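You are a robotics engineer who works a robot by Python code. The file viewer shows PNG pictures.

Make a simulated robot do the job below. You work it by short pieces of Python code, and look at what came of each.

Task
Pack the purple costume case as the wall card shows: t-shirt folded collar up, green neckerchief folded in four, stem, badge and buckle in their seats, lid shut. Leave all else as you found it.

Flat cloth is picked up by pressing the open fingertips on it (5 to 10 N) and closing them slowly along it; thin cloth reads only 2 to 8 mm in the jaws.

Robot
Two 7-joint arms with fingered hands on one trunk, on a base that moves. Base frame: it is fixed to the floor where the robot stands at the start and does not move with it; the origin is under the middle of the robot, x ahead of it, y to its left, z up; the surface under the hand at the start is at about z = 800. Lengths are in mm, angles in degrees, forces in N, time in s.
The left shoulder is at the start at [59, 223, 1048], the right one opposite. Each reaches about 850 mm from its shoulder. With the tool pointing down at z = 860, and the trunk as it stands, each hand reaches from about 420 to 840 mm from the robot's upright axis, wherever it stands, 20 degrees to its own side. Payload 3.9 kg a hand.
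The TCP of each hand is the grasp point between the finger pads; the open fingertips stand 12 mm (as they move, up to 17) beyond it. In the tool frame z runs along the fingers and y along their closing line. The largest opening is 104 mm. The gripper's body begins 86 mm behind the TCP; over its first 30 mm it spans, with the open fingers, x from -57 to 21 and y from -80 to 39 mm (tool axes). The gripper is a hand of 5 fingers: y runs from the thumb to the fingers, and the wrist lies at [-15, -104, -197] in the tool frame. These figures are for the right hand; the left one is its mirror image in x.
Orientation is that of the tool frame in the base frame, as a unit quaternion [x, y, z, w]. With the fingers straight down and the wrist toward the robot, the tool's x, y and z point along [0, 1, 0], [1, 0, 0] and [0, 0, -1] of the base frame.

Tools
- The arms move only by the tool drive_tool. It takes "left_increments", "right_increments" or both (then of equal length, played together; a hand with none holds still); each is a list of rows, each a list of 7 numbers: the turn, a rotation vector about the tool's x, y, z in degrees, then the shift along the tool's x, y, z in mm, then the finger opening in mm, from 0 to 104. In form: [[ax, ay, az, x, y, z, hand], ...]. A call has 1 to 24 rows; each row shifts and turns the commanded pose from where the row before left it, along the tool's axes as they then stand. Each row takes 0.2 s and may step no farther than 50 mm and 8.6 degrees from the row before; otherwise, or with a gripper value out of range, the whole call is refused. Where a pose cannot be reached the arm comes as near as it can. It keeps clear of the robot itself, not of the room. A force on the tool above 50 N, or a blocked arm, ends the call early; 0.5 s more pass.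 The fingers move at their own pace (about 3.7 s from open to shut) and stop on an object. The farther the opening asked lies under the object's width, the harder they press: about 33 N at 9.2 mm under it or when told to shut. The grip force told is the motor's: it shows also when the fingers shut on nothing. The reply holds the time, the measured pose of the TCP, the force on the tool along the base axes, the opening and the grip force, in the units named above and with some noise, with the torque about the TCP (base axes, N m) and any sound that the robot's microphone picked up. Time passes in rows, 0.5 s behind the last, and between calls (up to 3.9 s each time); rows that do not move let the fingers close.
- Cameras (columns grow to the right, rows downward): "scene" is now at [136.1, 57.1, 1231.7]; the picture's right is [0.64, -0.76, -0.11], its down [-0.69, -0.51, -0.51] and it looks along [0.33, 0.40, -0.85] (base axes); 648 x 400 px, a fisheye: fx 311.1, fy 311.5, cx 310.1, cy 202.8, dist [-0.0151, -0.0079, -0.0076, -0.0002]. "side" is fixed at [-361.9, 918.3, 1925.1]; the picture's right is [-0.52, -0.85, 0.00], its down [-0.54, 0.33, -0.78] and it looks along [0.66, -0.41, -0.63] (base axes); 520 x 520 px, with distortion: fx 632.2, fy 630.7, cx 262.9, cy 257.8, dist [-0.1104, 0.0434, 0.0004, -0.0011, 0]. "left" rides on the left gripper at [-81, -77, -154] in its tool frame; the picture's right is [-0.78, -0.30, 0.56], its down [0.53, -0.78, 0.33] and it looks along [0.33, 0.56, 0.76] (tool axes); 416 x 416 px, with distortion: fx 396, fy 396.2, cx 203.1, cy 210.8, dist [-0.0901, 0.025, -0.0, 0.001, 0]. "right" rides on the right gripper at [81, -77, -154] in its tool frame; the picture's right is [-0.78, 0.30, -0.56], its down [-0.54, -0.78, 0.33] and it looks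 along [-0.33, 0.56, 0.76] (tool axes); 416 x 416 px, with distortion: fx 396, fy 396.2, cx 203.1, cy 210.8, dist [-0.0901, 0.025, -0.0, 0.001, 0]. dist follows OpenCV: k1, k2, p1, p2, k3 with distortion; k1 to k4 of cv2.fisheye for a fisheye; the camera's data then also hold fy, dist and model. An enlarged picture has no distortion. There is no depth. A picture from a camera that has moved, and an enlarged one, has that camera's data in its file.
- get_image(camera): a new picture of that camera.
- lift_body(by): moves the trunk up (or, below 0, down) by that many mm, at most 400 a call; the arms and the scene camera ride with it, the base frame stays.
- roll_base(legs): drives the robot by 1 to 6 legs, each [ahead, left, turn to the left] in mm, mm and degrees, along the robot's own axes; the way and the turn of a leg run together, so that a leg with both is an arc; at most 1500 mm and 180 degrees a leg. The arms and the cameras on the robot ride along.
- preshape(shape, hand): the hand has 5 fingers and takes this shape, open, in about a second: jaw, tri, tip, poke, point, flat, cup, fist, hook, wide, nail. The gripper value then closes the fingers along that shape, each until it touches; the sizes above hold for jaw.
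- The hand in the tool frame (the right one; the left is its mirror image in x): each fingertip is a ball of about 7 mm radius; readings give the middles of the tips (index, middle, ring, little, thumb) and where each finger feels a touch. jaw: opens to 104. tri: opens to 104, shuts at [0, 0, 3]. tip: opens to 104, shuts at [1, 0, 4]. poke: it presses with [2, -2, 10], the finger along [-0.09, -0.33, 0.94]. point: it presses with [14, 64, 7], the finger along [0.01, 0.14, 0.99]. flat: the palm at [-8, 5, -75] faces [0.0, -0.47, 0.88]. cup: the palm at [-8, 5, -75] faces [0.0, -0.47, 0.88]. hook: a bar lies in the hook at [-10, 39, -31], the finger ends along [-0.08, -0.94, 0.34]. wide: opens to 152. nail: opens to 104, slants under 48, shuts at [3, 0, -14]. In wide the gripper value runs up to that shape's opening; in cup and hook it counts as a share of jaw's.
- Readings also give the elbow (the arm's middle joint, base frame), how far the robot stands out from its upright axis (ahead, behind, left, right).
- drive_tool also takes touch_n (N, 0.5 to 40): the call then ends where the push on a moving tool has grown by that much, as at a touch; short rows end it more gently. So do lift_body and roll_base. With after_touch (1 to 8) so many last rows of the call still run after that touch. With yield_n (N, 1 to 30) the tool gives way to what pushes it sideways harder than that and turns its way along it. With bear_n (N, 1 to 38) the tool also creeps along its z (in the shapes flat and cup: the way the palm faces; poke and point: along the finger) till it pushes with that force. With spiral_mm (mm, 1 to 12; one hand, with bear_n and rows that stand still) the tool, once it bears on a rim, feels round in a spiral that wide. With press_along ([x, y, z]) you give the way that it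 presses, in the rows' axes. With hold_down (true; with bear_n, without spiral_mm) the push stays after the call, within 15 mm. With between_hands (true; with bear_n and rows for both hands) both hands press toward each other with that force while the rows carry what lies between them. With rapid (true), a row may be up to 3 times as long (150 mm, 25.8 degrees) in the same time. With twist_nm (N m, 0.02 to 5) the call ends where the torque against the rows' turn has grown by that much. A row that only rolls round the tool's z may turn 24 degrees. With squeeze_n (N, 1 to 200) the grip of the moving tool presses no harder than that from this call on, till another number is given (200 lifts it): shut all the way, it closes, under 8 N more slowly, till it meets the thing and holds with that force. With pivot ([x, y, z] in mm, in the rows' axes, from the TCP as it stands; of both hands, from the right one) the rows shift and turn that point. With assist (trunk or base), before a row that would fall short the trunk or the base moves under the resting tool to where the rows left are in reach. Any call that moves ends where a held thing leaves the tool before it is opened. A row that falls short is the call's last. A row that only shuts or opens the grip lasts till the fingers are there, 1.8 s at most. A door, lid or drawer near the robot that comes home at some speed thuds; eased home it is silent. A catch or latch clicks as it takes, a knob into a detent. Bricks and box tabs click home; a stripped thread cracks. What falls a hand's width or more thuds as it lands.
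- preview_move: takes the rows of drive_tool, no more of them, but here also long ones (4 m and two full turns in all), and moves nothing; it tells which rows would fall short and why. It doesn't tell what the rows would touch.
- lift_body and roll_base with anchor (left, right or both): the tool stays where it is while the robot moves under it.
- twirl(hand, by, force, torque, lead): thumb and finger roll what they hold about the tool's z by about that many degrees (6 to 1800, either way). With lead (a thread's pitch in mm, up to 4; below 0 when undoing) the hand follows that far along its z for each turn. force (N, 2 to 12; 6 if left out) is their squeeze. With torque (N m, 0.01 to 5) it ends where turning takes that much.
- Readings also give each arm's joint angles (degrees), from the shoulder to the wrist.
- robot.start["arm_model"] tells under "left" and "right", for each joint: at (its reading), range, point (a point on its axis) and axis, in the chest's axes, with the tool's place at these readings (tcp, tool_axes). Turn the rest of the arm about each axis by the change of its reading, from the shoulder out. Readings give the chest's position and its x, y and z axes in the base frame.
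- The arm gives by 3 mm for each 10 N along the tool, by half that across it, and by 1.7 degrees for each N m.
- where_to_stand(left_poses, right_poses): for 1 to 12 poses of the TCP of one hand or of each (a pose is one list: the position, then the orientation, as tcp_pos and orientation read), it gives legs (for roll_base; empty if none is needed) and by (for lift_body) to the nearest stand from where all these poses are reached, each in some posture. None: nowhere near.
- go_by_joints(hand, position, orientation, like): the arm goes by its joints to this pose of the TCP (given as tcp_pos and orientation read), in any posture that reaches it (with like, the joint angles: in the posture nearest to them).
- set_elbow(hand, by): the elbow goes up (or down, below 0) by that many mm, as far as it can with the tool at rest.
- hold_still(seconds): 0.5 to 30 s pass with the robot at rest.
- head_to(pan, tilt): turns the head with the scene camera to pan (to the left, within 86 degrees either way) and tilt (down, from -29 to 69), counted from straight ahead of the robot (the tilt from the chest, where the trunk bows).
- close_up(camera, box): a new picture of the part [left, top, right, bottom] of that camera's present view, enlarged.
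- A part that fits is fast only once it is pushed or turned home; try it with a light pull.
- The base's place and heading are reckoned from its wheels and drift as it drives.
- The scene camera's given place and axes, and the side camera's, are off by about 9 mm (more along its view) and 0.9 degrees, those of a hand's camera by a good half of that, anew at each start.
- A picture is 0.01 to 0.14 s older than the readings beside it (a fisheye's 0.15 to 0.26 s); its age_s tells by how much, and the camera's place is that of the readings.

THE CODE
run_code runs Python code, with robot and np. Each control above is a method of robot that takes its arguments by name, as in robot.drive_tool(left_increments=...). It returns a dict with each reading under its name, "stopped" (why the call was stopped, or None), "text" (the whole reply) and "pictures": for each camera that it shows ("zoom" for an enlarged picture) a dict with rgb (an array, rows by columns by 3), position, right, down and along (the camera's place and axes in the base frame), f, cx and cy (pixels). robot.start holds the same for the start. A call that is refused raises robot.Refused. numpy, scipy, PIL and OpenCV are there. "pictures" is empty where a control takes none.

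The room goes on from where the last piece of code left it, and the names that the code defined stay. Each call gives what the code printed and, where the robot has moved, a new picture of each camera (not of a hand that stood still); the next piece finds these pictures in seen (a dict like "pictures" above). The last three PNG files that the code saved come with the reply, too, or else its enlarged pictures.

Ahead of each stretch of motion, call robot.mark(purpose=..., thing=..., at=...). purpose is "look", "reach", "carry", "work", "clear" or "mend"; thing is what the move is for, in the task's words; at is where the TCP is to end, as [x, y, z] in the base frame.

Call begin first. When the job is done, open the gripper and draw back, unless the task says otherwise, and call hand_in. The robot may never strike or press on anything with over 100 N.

Request:
begin()

```text
The code runs in /workdir/runs/start0.
time_s: 0.0
left_tcp_pos: [335.8, 447.1, 1037.0]
left_orientation: [0.708, 0.706, -0.001, -0.002]
left_contact_force: [0.0, 0.0, 0.0]
left_ft_torque: [0.0, 0.0, 0.0]
left_grip_width: 103.6
left_gripper_force: 0.1
left_shape: jaw
left_fingertips: [[-6.7, 58.9, 3.1], [11.4, 59.1, 4.1], [28.1, 60.0, 0.6], [43.5, 57.4, -18.8], [-0.4, -58.7, 1.8]]
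left_joint angles: [-42.2, 80.5, 98.4, 120.6, 94.7, -98.4, 21.1]
left_elbow: [30.0, 549.0, 1029.0]
right_tcp_pos: [503.4, 93.9, 971.2]
right_orientation: [0.707, 0.707, -0.001, -0.001]
right_contact_force: [0.0, 0.0, 0.0]
right_ft_torque: [0.0, 0.0, 0.0]
right_grip_width: 103.6
right_gripper_force: 0.0
right_shape: jaw
right_fingertips: [[6.3, 58.1, 3.5], [-11.2, 58.7, 4.0], [-28.5, 58.5, -0.1], [-43.3, 56.4, -19.5], [0.4, -59.3, 1.2]]
right_joint angles: [105.9, 2.0, -74.7, 91.6, -121.4, 102.8, -98.3]
right_elbow: [384.0, -215.0, 1088.0]
trunk travel left (down, up): [-173.0, 219.0]
robot x, y, heading: [-0.6, 1.2, -0.2]
stands out: [580.0, 420.0, 620.0, 280.0]
chest position: [20.5, 2.6, 1054.1]
chest axes: [[0.9852, -0.0004, -0.1713], [0.0, 1.0, -0.0025], [0.1713, 0.0024, 0.9852]]
head pan, tilt: [40.4, 51.7]
at 0 s; pictures: scene, right, left, side
```

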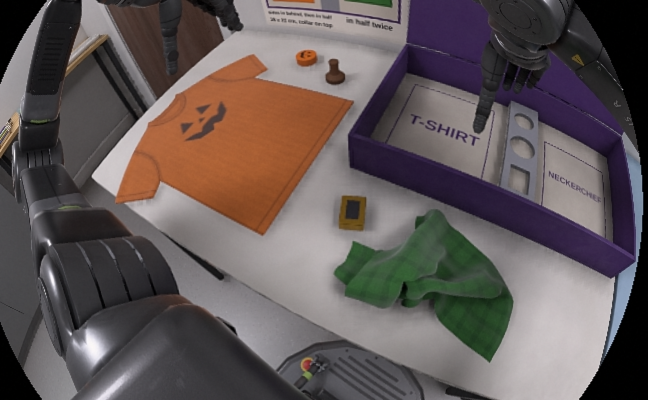

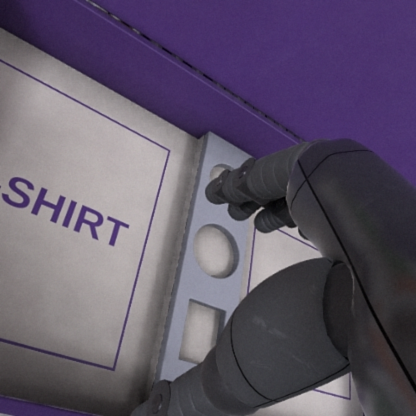

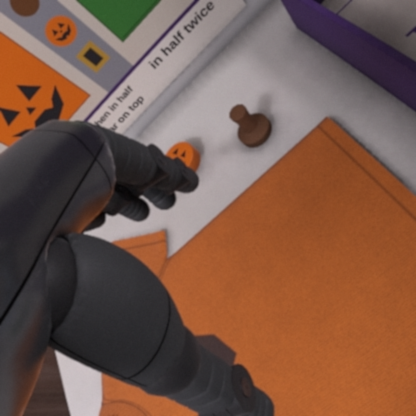

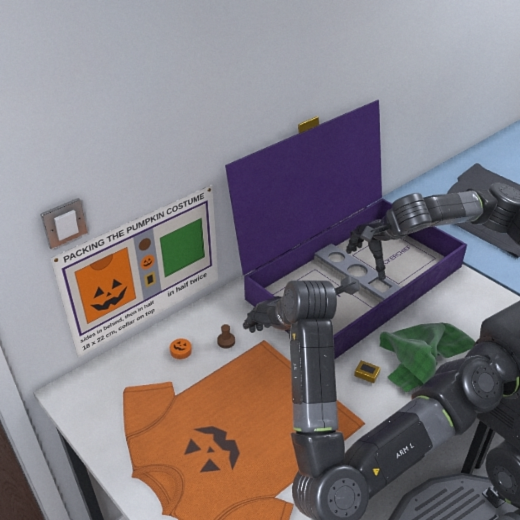

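```python
import json
from PIL import Image
s=robot.start
print(s.keys())
print(s['arm_model'])
for k,v in s['pictures'].items():
    print(k,{a:(b if a!='rgb' else b.shape) for a,b in v.items()})
r=robot.close_up(camera='side',box=[40,180,230,370])
Image.fromarray(r['pictures']['zoom']['rgb']).save('card.png')
print({a:(b if a!='rgb' else b.shape) for a,b in r['pictures']['zoom'].items()})
r=robot.close_up(camera='side',box=[220,90,480,350])
Image.fromarray(r['pictures']['zoom']['rgb']).save('case.png')
r=robot.close_up(camera='side',box=[100,290,330,520])
Image.fromarray(r['pictures']['zoom']['rgb']).save('shirt.png')
```

```text
dict_keys(['stopped', 'text', 'time_s', 'left_tcp_pos', 'left_orientation', 'left_contact_force', 'left_ft_torque', 'left_grip_width', 'left_gripper_force', 'left_shape', 'left_fingertips', 'left_joint angles', 'left_elbow', 'right_tcp_pos', 'right_orientation', 'right_contact_force', 'right_ft_torque', 'right_grip_width', 'right_gripper_force', 'right_shape', 'right_fingertips', 'right_joint angles', 'right_elbow', 'trunk travel left (down, up)', 'robot x, y, heading', 'stands out', 'chest position', 'chest axes', 'head pan, tilt', 'pictures', 'arm_model'])
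{'left': {'at': [-42.16, 80.47, 98.44, 120.6, 94.65, -98.4, 21.09], 'range': [[-66.0, 170.0], [-23.0, 147.0], [-147.0, 147.0], [2.0, 144.0], [-164.0, 164.0], [-115.0, 115.0], [-172.0, 172.0]], 'point': [[38.7, 150.9, 0.8], [38.7, 220.4, 1.0], [27.8, 317.4, -10.8], [13.1, 546.8, -22.0], [67.6, 530.4, 58.8], [175.8, 455.8, 217.0], [215.8, 456.0, 179.3]], 'axis': [[0.0004, -1.0, -0.0025], [0.7419, 0.002, -0.6705], [0.1114, -0.9865, 0.1204], [0.831, 0.026, -0.5557], [-0.5259, 0.3627, -0.7693], [-0.2484, -0.9306, -0.269], [-0.728, -0.0039, 0.6856]], 'slides': [False, False, False, False, False, False, False], 'tcp': [312.0, 441.9, 40.1], 'tool_axes': [[0.0018, 1.0, 0.0076], [0.9857, -0.003, 0.1688], [0.1688, 0.0072, -0.9856]]}, 'right': {'at': [105.87, 2.03, -74.67, 91.57, -121.38, 102.8, -98.3], 'range': [[-66.0, 170.0], [-23.0, 147.0], [-147.0, 147.0], [2.0, 144.0], [-164.0, 164.0], [-115.0, 115.0], [-172.0, 172.0]], 'point': [[38.9, -156.1, 0.1], [38.9, -225.7, -0.1], [133.3, -229.2, 26.9], [352.9, -218.1, 95.1], [365.7, -125.0, 125.7], [352.0, 73.2, 178.8], [392.1, 73.4, 141.2]], 'axis': [[0.0004, -1.0, -0.0025], [0.2745, 0.0025, -0.9616], [0.961, -0.0356, 0.2743], [-0.2736, -0.2665, 0.9242], [-0.0666, 0.9638, 0.2583], [-0.6766, 0.1466, -0.7216], [0.7298, 0.0037, -0.6836]], 'slides': [False, False, False, False, False, False, False], 'tcp': [488.7, 89.1, 2.5], 'tool_axes': [[-0.0011, 1.0, 0.0043], [0.9852, 0.0004, 0.1715], [0.1715, 0.0044, -0.9852]]}}
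scene {'position': array([ 136.1,   57.1, 1231.7]), 'right': array([ 0.6389, -0.7615, -0.1092]), 'down': array([-0.6945, -0.5099, -0.5076]), 'along': array([ 0.3309,  0.4001, -0.8546]), 'f': 311.1, 'cx': 310.1, 'cy': 202.8, 'fy': 311.5, 'dist': array([-0.0151, -0.0079, -0.0076, -0.0002]), 'model': 'fisheye', 'age_s': 0.251, 'rgb': (400, 648, 3)}
right {'position': array([ 426.5,  175. , 1125.9]), 'right': array([ 0.2969, -0.7756,  0.557 ]), 'down': array([-0.7762, -0.5358, -0.3323]), 'along': array([ 0.5561, -0.3337, -0.7612]), 'f': 396.0, 'cx': 203.1, 'cy': 210.8, 'fy': 396.2, 'dist': array([-0.0901,  0.025 , -0.    ,  0.001 ,  0.    ]), 'model': 'radial', 'age_s': 0.031, 'rgb': (416, 416, 3)}
left {'position': array([ 258.7,  365.4, 1191.1]), 'right': array([-0.2994, -0.774 , -0.558 ]), 'down': array([-0.7766,  0.5375, -0.3288]), 'along': array([ 0.5544,  0.3348, -0.762 ]), 'f': 396.0, 'cx': 203.1, 'cy': 210.8, 'fy': 396.2, 'dist': array([-0.0901,  0.025 , -0.    ,  0.001 ,  0.    ]), 'model': 'radial', 'age_s': 0.016, 'rgb': (416, 416, 3)}
side {'position': array([-361.9,  918.3, 1925.1]), 'right': array([-0.5235, -0.852 ,  0.    ]), 'down': array([-0.5382,  0.3307, -0.7752]), 'along': array([ 0.6605, -0.4058, -0.6317]), 'f': 632.2, 'cx': 262.9, 'cy': 257.8, 'fy': 630.7, 'dist': array([-0.1104,  0.0434,  0.0004, -0.0011,  0.    ]), 'model': 'radial', 'age_s': 0.016, 'rgb': (520, 520, 3)}
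{'position': array([-361.9,  918.3, 1925.1]), 'right': array([-0.5235, -0.852 ,  0.    ]), 'down': array([-0.5382,  0.3307, -0.7752]), 'along': array([ 0.6605, -0.4058, -0.6317]), 'f': 1700.1, 'cx': 608.5, 'cy': 212.8, 'age_s': 0.016, 'rgb': (520, 520, 3)}
at 0 s; pictures: card.png, case.png, shirt.png
```

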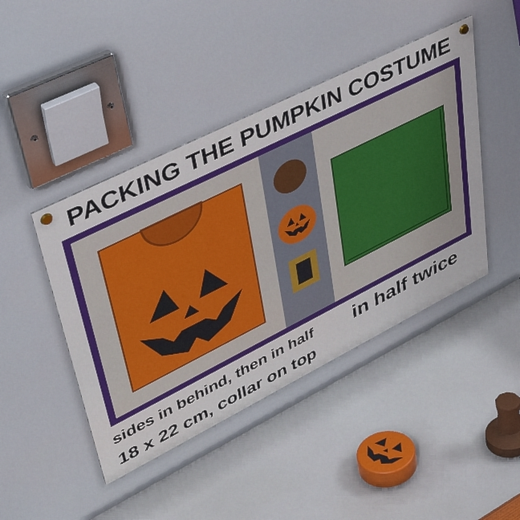

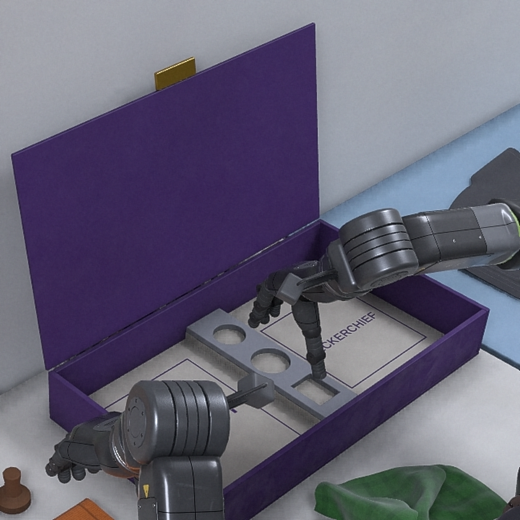

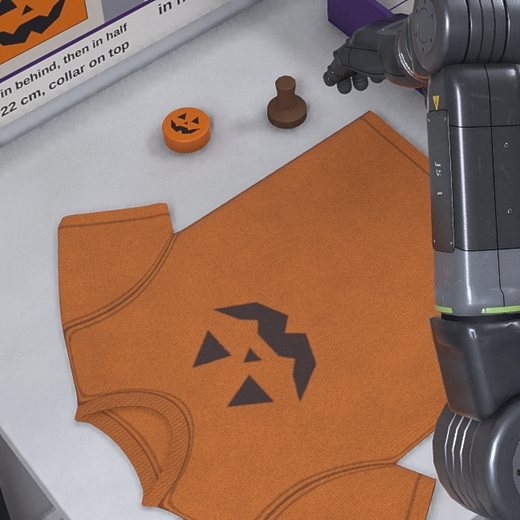

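```python
import cv2
from scipy.spatial.transform import Rotation as Rot
def proj(cam,P):
    P=np.asarray(P,float); sh=P.shape[:-1]
    d=P.reshape(-1,3)-cam['position']
    x=d@cam['right'];y=d@cam['down'];z=d@cam['along']
    fx=cam['f'];fy=cam.get('fy',fx);m=cam.get('model');D=cam.get('dist')
    if m=='fisheye':
        r=np.hypot(x,y);th=np.arctan2(r,z)
        td=th*(1+D[0]*th**2+D[1]*th**4+D[2]*th**6+D[3]*th**8)
        s=td/np.maximum(r,1e-9);u=x*s;v=y*s
        u=np.where(th>1.4,1e3,u)
    else:
        zz=np.where(z>1,z,np.nan)
        u=x/zz;v=y/zz
        if D is not None:
            r2=u*u+v*v;k=1+D[0]*r2+D[1]*r2*r2+D[4]*r2**3
            u,v=u*k+2*D[2]*u*v+D[3]*(r2+2*u*u), v*k+D[2]*(r2+2*v*v)+2*D[3]*u*v
    return np.stack([u*fx+cam['cx'],v*fy+cam['cy']],-1).reshape(sh+(2,))
def ray(cam,px):
    fx=cam['f'];fy=cam.get('fy',fx);m=cam.get('model');D=cam.get('dist')
    K=np.array([[fx,0,cam['cx']],[0,fy,cam['cy']],[0,0,1.]])
    p=np.array([[px]],float)
    if m=='fisheye':
        u,v=(px[0]-cam['cx'])/fx,(px[1]-cam['cy'])/fy
        td=np.hypot(u,v);th=td
        for i in range(30): th=td/(1+D[0]*th**2+D[1]*th**4+D[2]*th**6+D[3]*th**8)
        d=np.array([np.sin(th)*u/max(td,1e-9),np.sin(th)*v/max(td,1e-9),np.cos(th)])
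    else:
        u,v=cv2.undistortPoints(p,K,None if D is None else np.asarray(D,float))[0,0]
        d=np.array([u,v,1.])
    w=d[0]*cam['right']+d[1]*cam['down']+d[2]*cam['along']
    return w/np.linalg.norm(w)
def onz(cam,px,z=800):
    w=ray(cam,px);t=(z-cam['position'][2])/w[2]
    return cam['position']+t*w
def tri(pairs):
    A=np.zeros((3,3));b=np.zeros(3)
    for c,p in pairs:
        w=ray(c,p);M=np.eye(3)-np.outer(w,w);A+=M;b+=M@c['position']
    X=np.linalg.solve(A,b)
    return X,[round(float(np.linalg.norm(np.cross(X-c['position'],ray(c,p)))),1) for c,p in pairs]
def top(cam,xr,yr,z=800,s=1.0,grid=50,name=None):
    # up = +x, left = +y
    xs=np.arange(xr[1],xr[0],-1/s);ys=np.arange(yr[1],yr[0],-1/s)
    X,Y=np.meshgrid(xs,ys,indexing='ij')
    uv=proj(cam,np.stack([X,Y,np.full_like(X,z)],-1)).astype(np.float32)
    uv=np.nan_to_num(uv,nan=-100)
    im=cv2.remap(np.ascontiguousarray(cam['rgb']),uv[...,0],uv[...,1],cv2.INTER_CUBIC)
    if grid:
        ov=im.copy()
        for x in range(int(np.ceil(xr[0]/grid)*grid),int(xr[1])+1,grid):
            r=int(round((xr[1]-x)*s));cv2.line(ov,(0,r),(im.shape[1],r),(0,255,255),1)
        for y in range(int(np.ceil(yr[0]/grid)*grid),int(yr[1])+1,grid):
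            c=int(round((yr[1]-y)*s));cv2.line(ov,(c,0),(c,im.shape[0]),(0,255,255),1)
        im=cv2.addWeighted(im,0.72,ov,0.28,0)
        for x in range(int(np.ceil(xr[0]/grid)*grid),int(xr[1])+1,grid):
            r=int(round((xr[1]-x)*s));cv2.putText(im,str(x),(1,r-2),0,0.38,(255,255,0),1)
        for y in range(int(np.ceil(yr[0]/grid)*grid),int(yr[1])+1,grid):
            c=int(round((yr[1]-y)*s));cv2.putText(im,str(y),(c+2,11),0,0.38,(255,255,0),1)
    if name: Image.fromarray(im).save(name)
    return im
def save(cam,name,k=1):
    im=Image.fromarray(cam['rgb'])
    if k!=1: im=im.resize((int(im.width*k),int(im.height*k)),Image.BICUBIC)
    im.save(name)
def zoom(camera,box,name=None,k=1):
    c=robot.close_up(camera=camera,box=[int(b) for b in box])['pictures']['zoom']
    if name: save(c,name,k)
    return c
P0=robot.start['pictures']
top(P0['scene'],(50,800),(-300,800),name='a.png')
top(P0['side'],(50,800),(-300,800),name='b.png')
save(P0['scene'],'c.png',2)
```

```text
at 0 s; pictures: a.png, b.png, c.png
```

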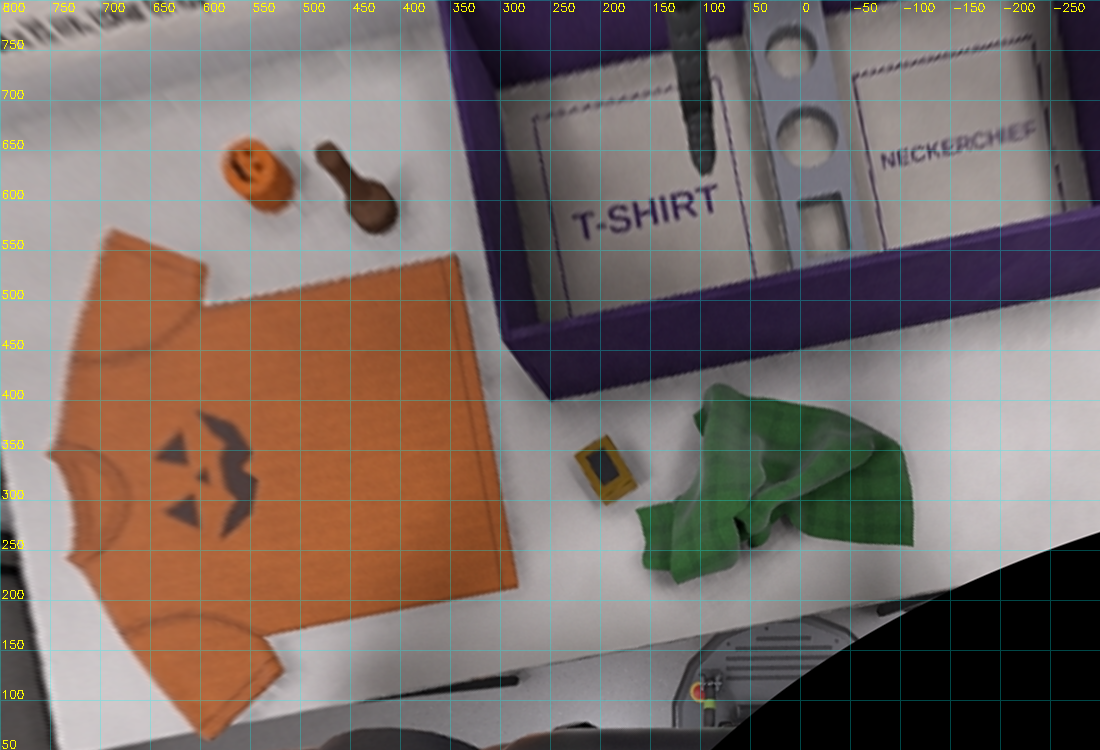

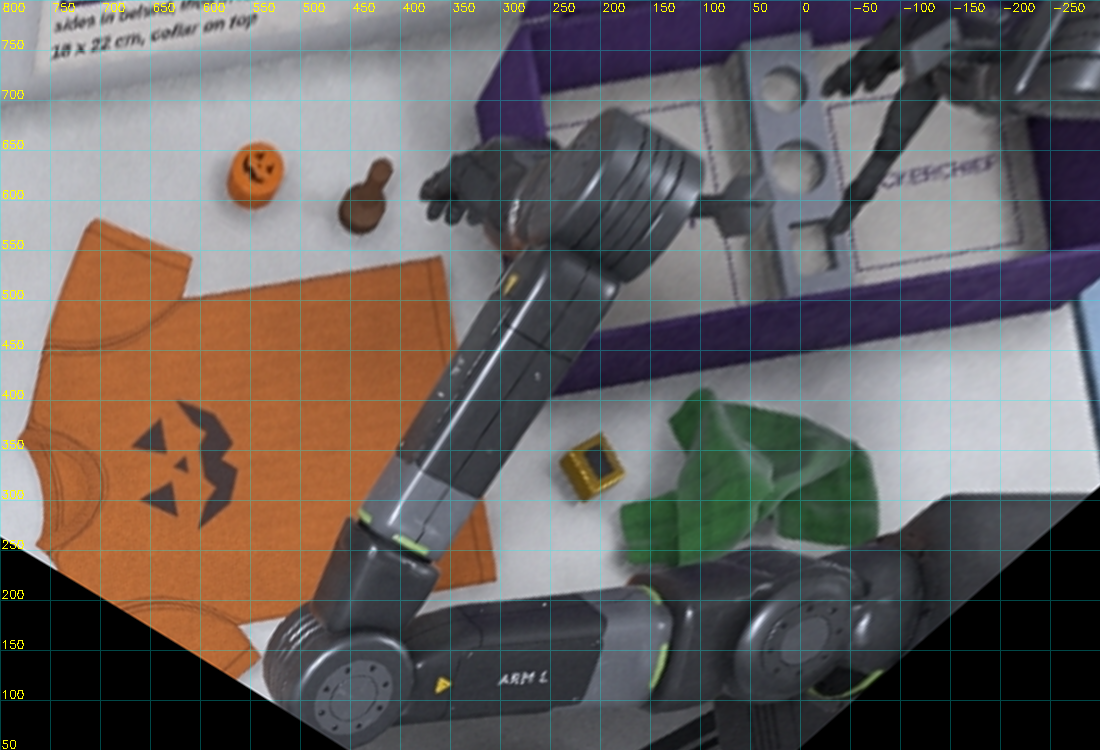

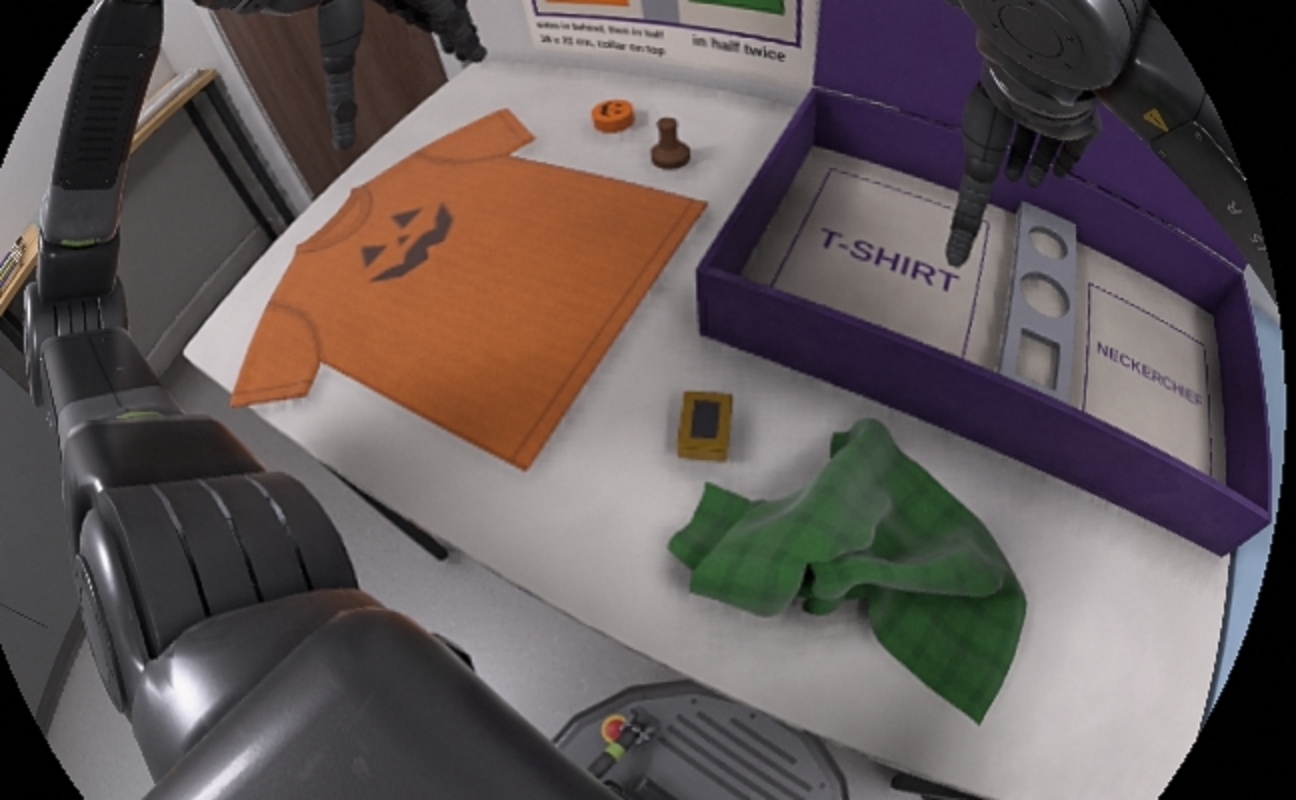

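```python
import time
zoom('scene',[320,190,530,380],'a.png',1.5)
zoom('scene',[470,80,600,220],'b.png',1.5)
zoom('scene',[270,30,370,100],'c.png',1.5)
print(robot.start['text'][:200])
print([m for m in dir(robot) if not m.startswith('_')])
```

```text
time_s: 0.0
left_tcp_pos: [335.8, 447.1, 1037.0]
left_orientation: [0.708, 0.706, -0.001, -0.002]
left_contact_force: [0.0, 0.0, 0.0]
left_ft_torque: [0.0, 0.0, 0.0]
left_grip_width: 103.6
left_grippe
['Refused', 'start']
at 0 s; pictures: a.png, b.png, c.png
```

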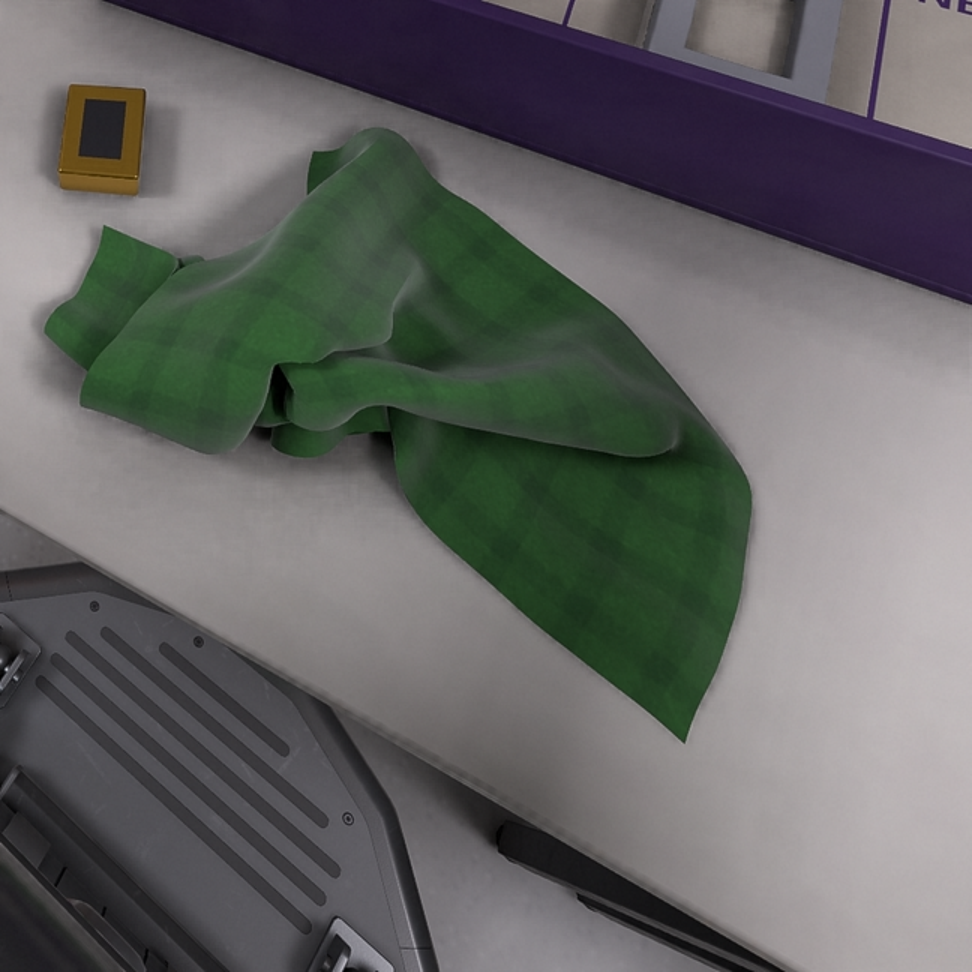

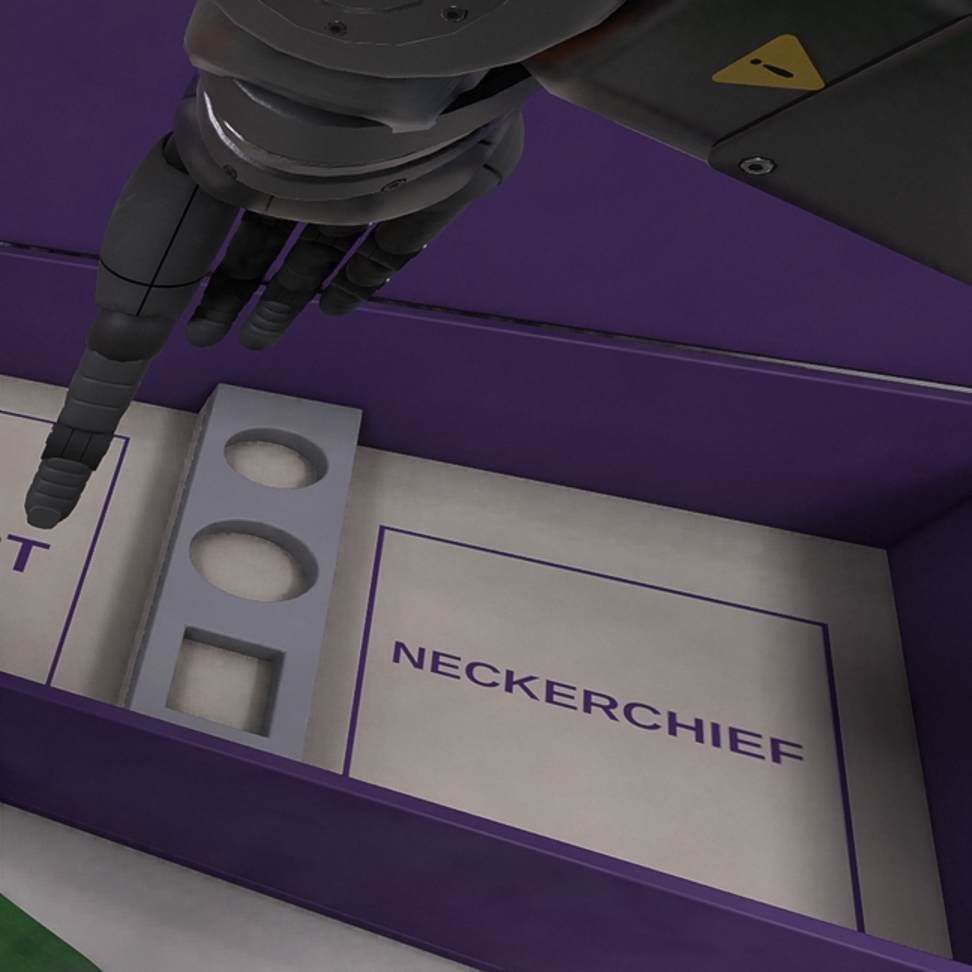

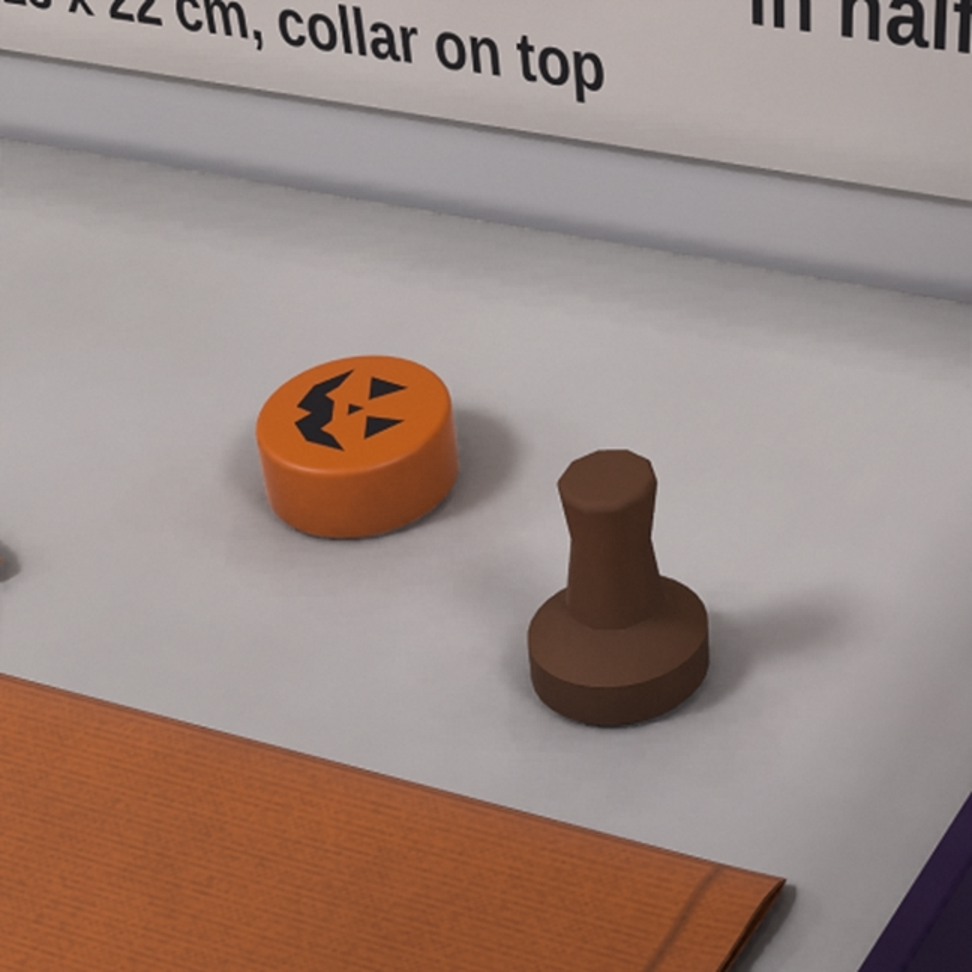

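```python
zoom('scene',[240,80,370,245],'a.png',1.5)
zoom('scene',[85,40,275,220],'b.png',1.5)
zoom('side',[330,300,520,520],'c.png',1.5)
```

```text
at 0 s; pictures: a.png, b.png, c.png
```

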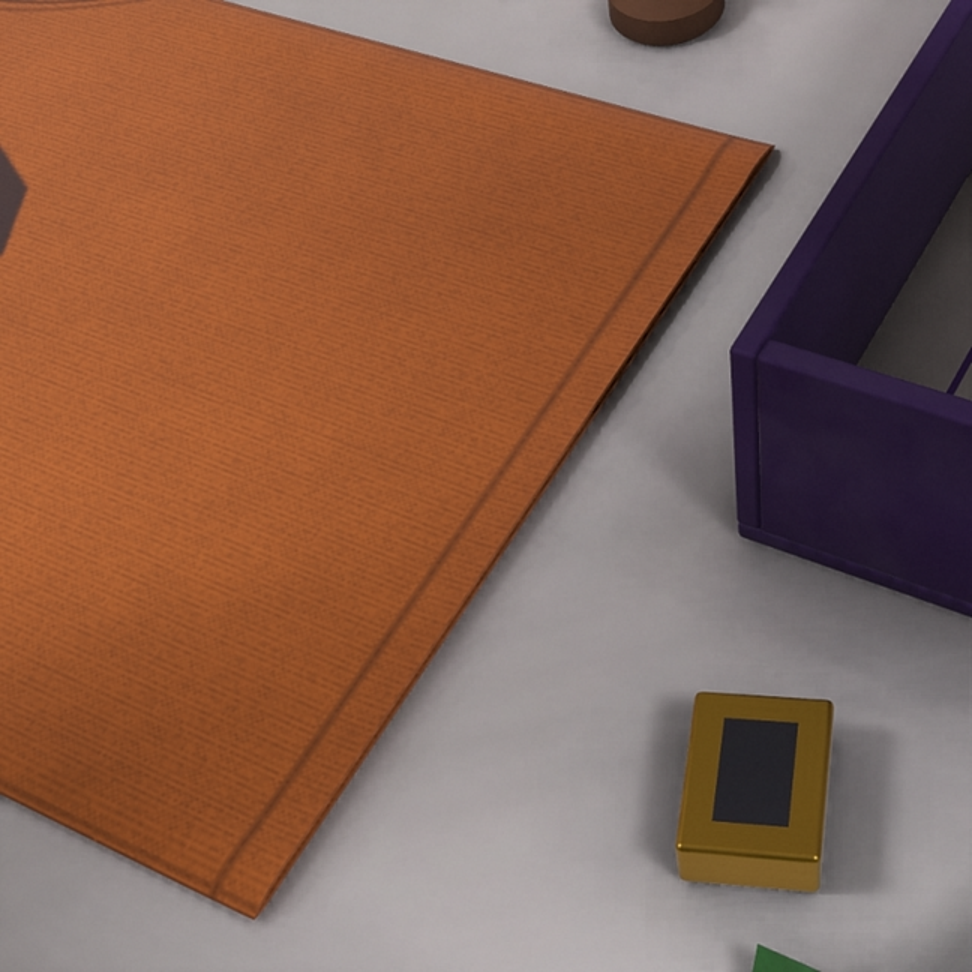

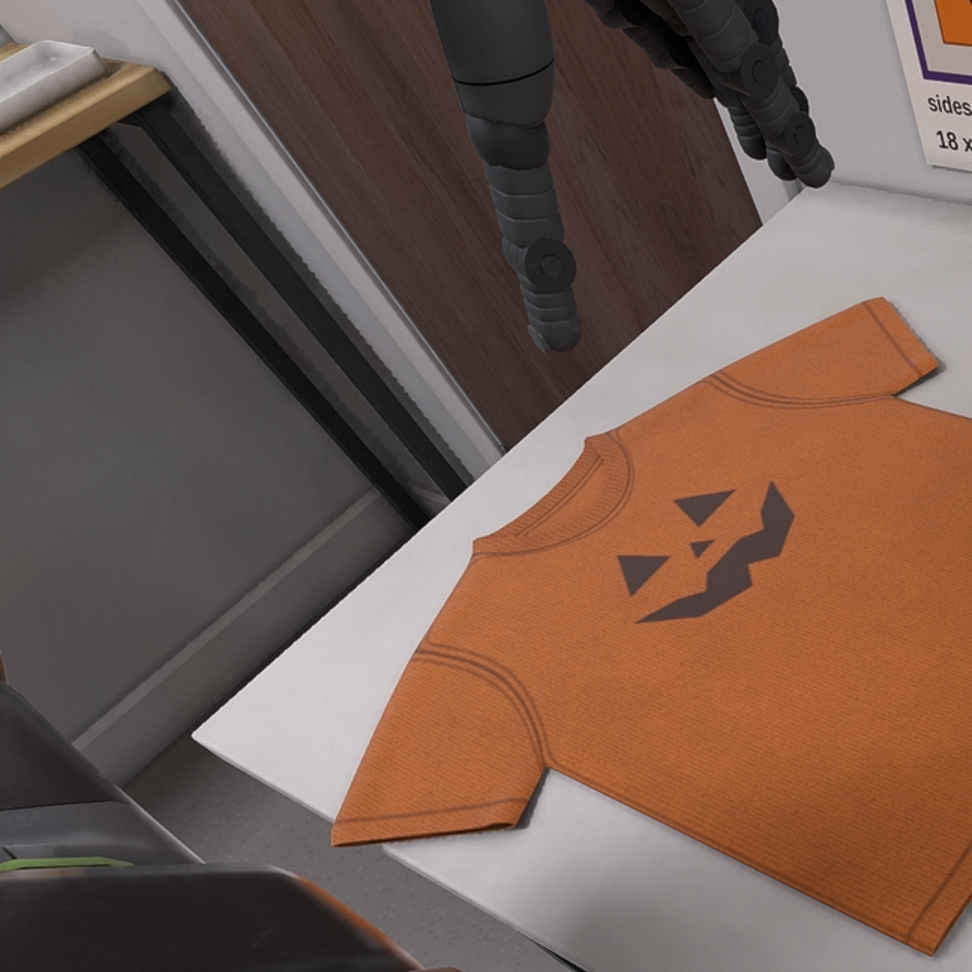

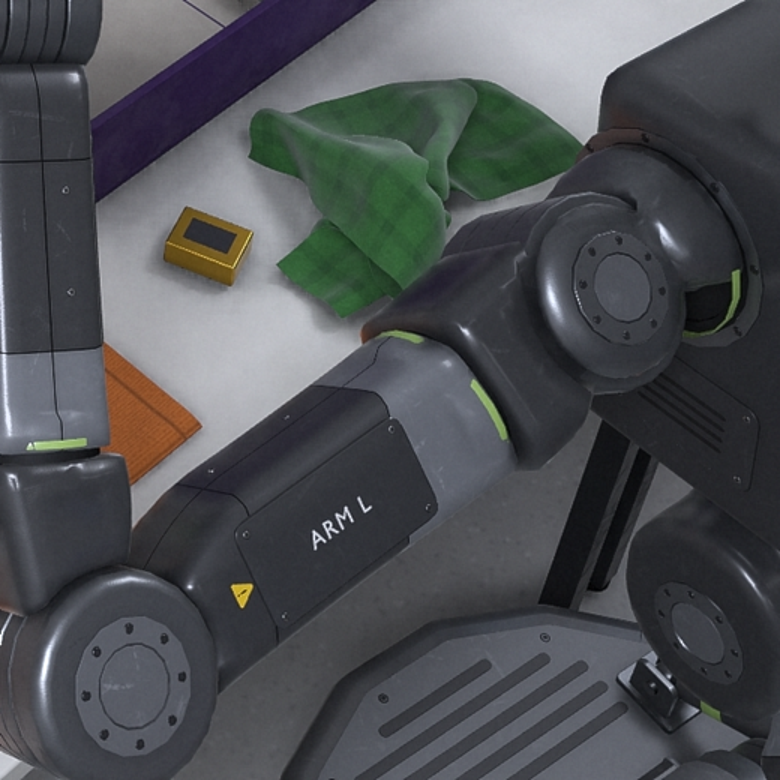

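```python
top(P0['left'],(200,800),(150,800),name='a.png',s=1.5)
top(P0['right'],(400,850),(-250,350),z=805,name='b.png',s=1.5)
zs=zoom('scene',[60,0,648,400]); print({a:(b if a!='rgb' else b.shape) for a,b in zs.items()})
save(zs,'c.png',1.5)
```

```text
{'position': array([ 136.1,   57.1, 1231.7]), 'right': array([ 0.6389, -0.7615, -0.1092]), 'down': array([-0.6945, -0.5099, -0.5076]), 'along': array([ 0.3309,  0.4001, -0.8546]), 'f': 151.1, 'cx': 323.8, 'cy': 323.8, 'age_s': 0.251, 'rgb': (648, 648, 3)}
at 0 s; pictures: a.png, b.png, c.png
```

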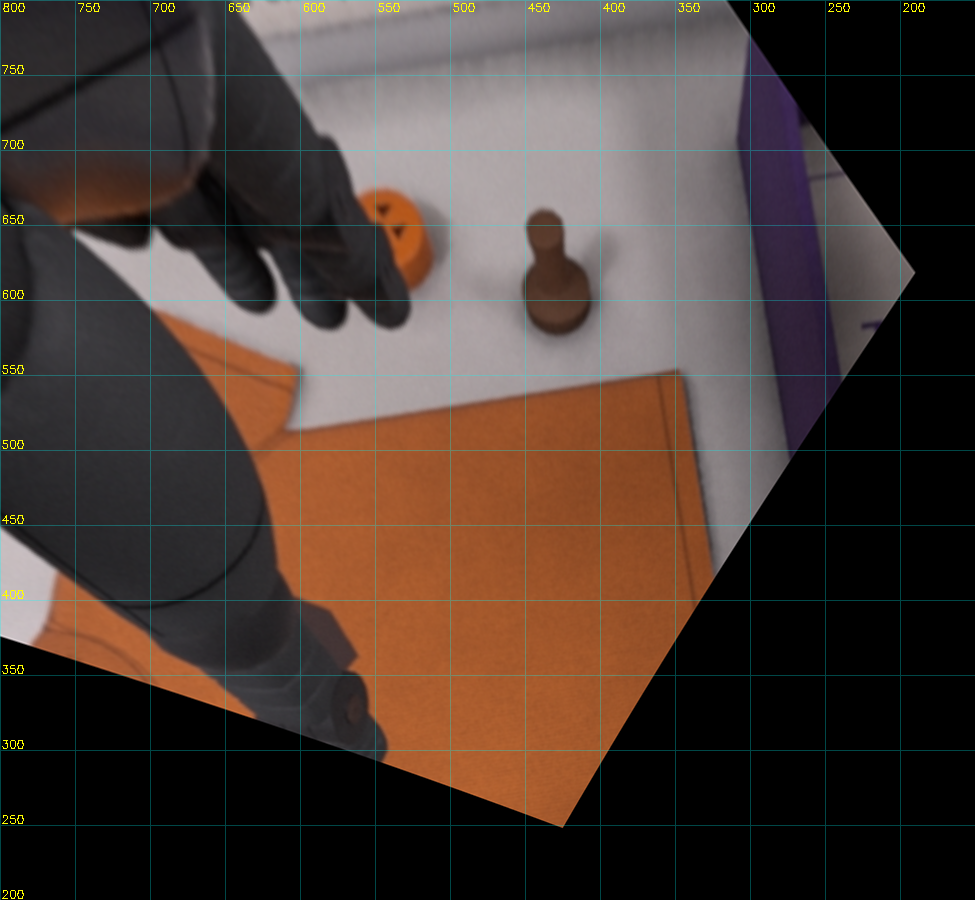

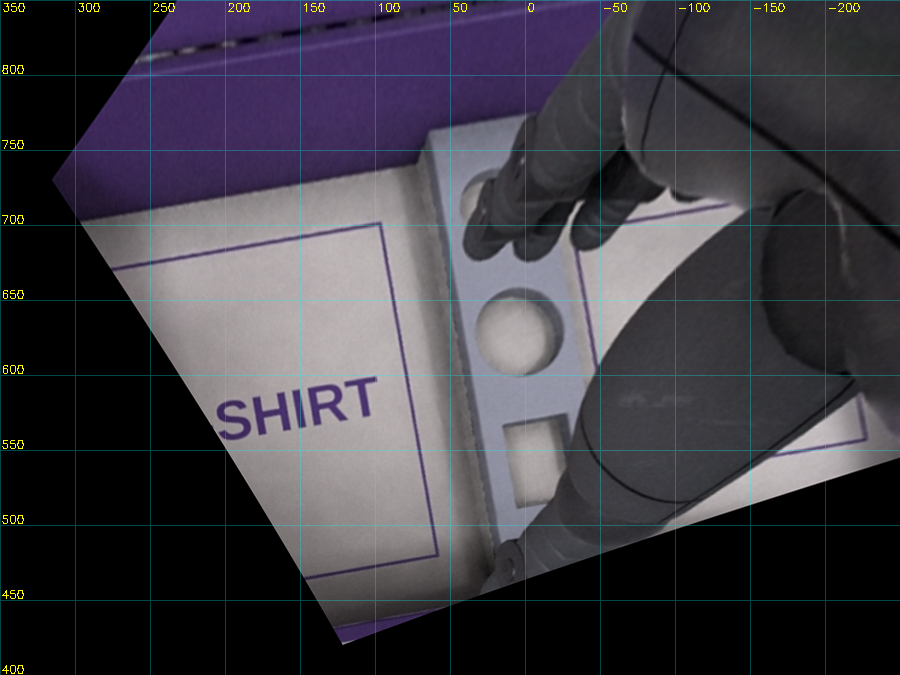

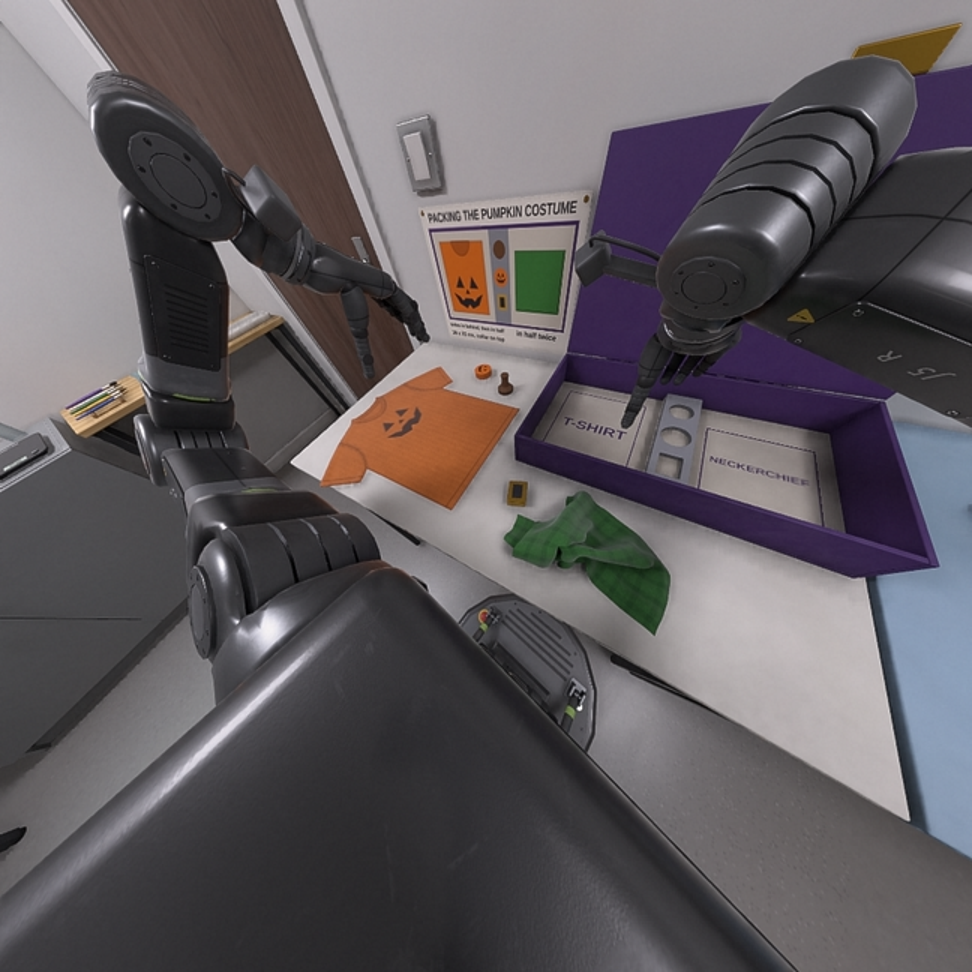

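```python
top(zs,(-900,1000),(-900,1700),z=0,s=0.45,grid=200,name='a.png')
top(zs,(-500,1000),(-600,1500),z=800,s=0.55,grid=100,name='b.png')
```

```text
at 0 s; pictures: a.png, b.png
```

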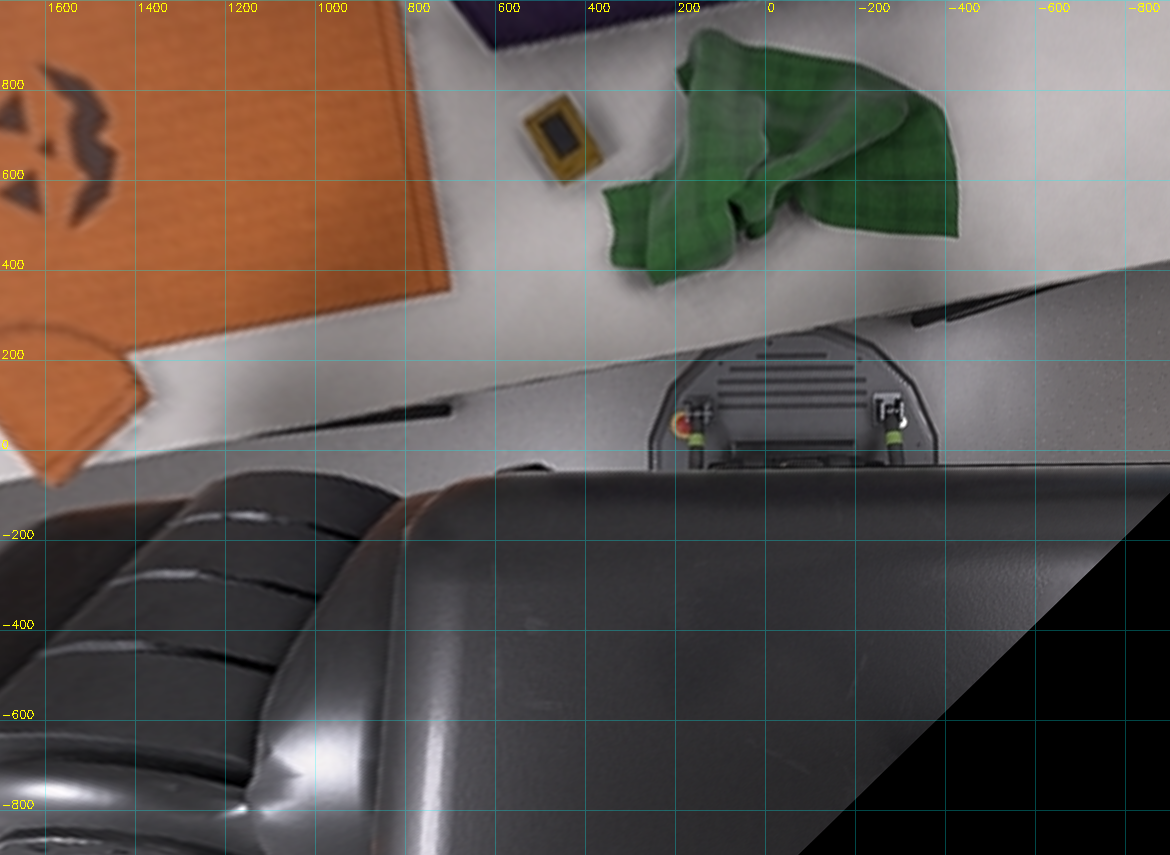

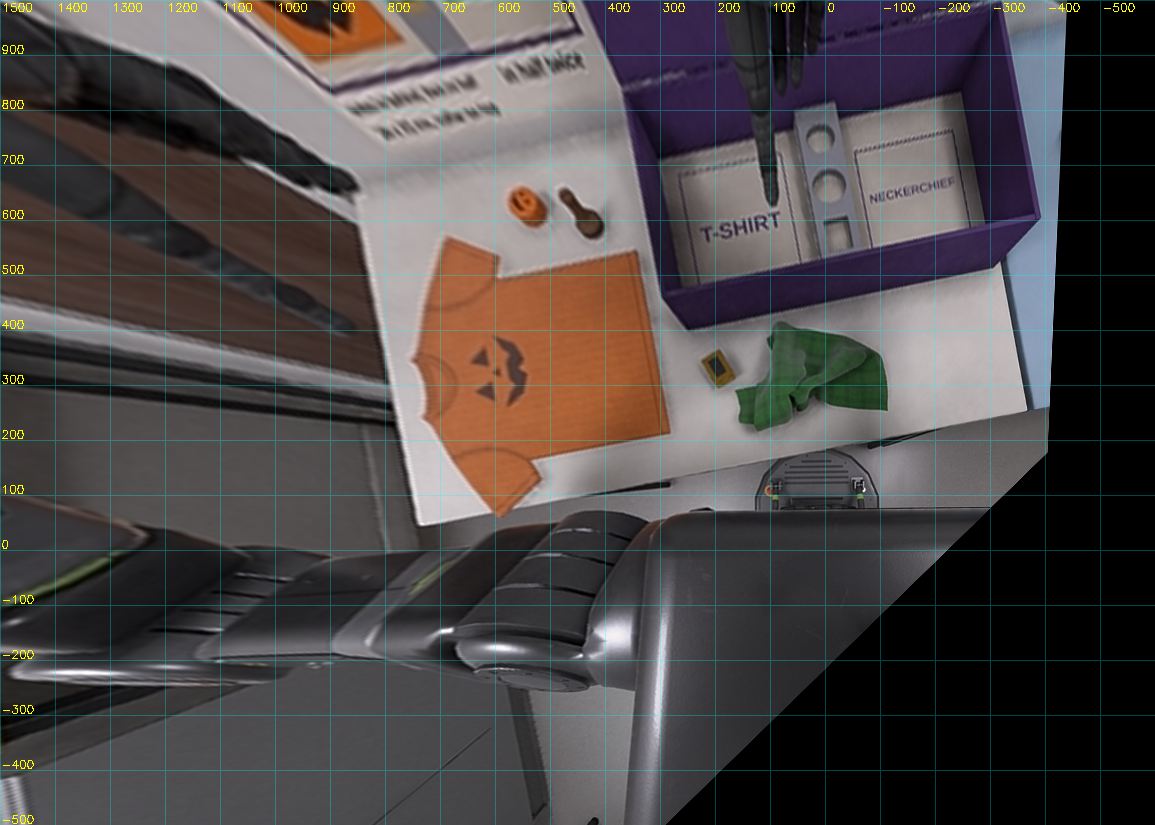

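```python
Z={}
Z['sc1']=zoom('scene',[110,30,370,250],'a.png',1.5)
Z['sd1']=zoom('side',[100,290,380,520],'b.png',2)
Z['l1']=zoom('left',[60,60,416,416],'c.png',2)
```

```text
at 0 s; pictures: a.png, b.png, c.png
```

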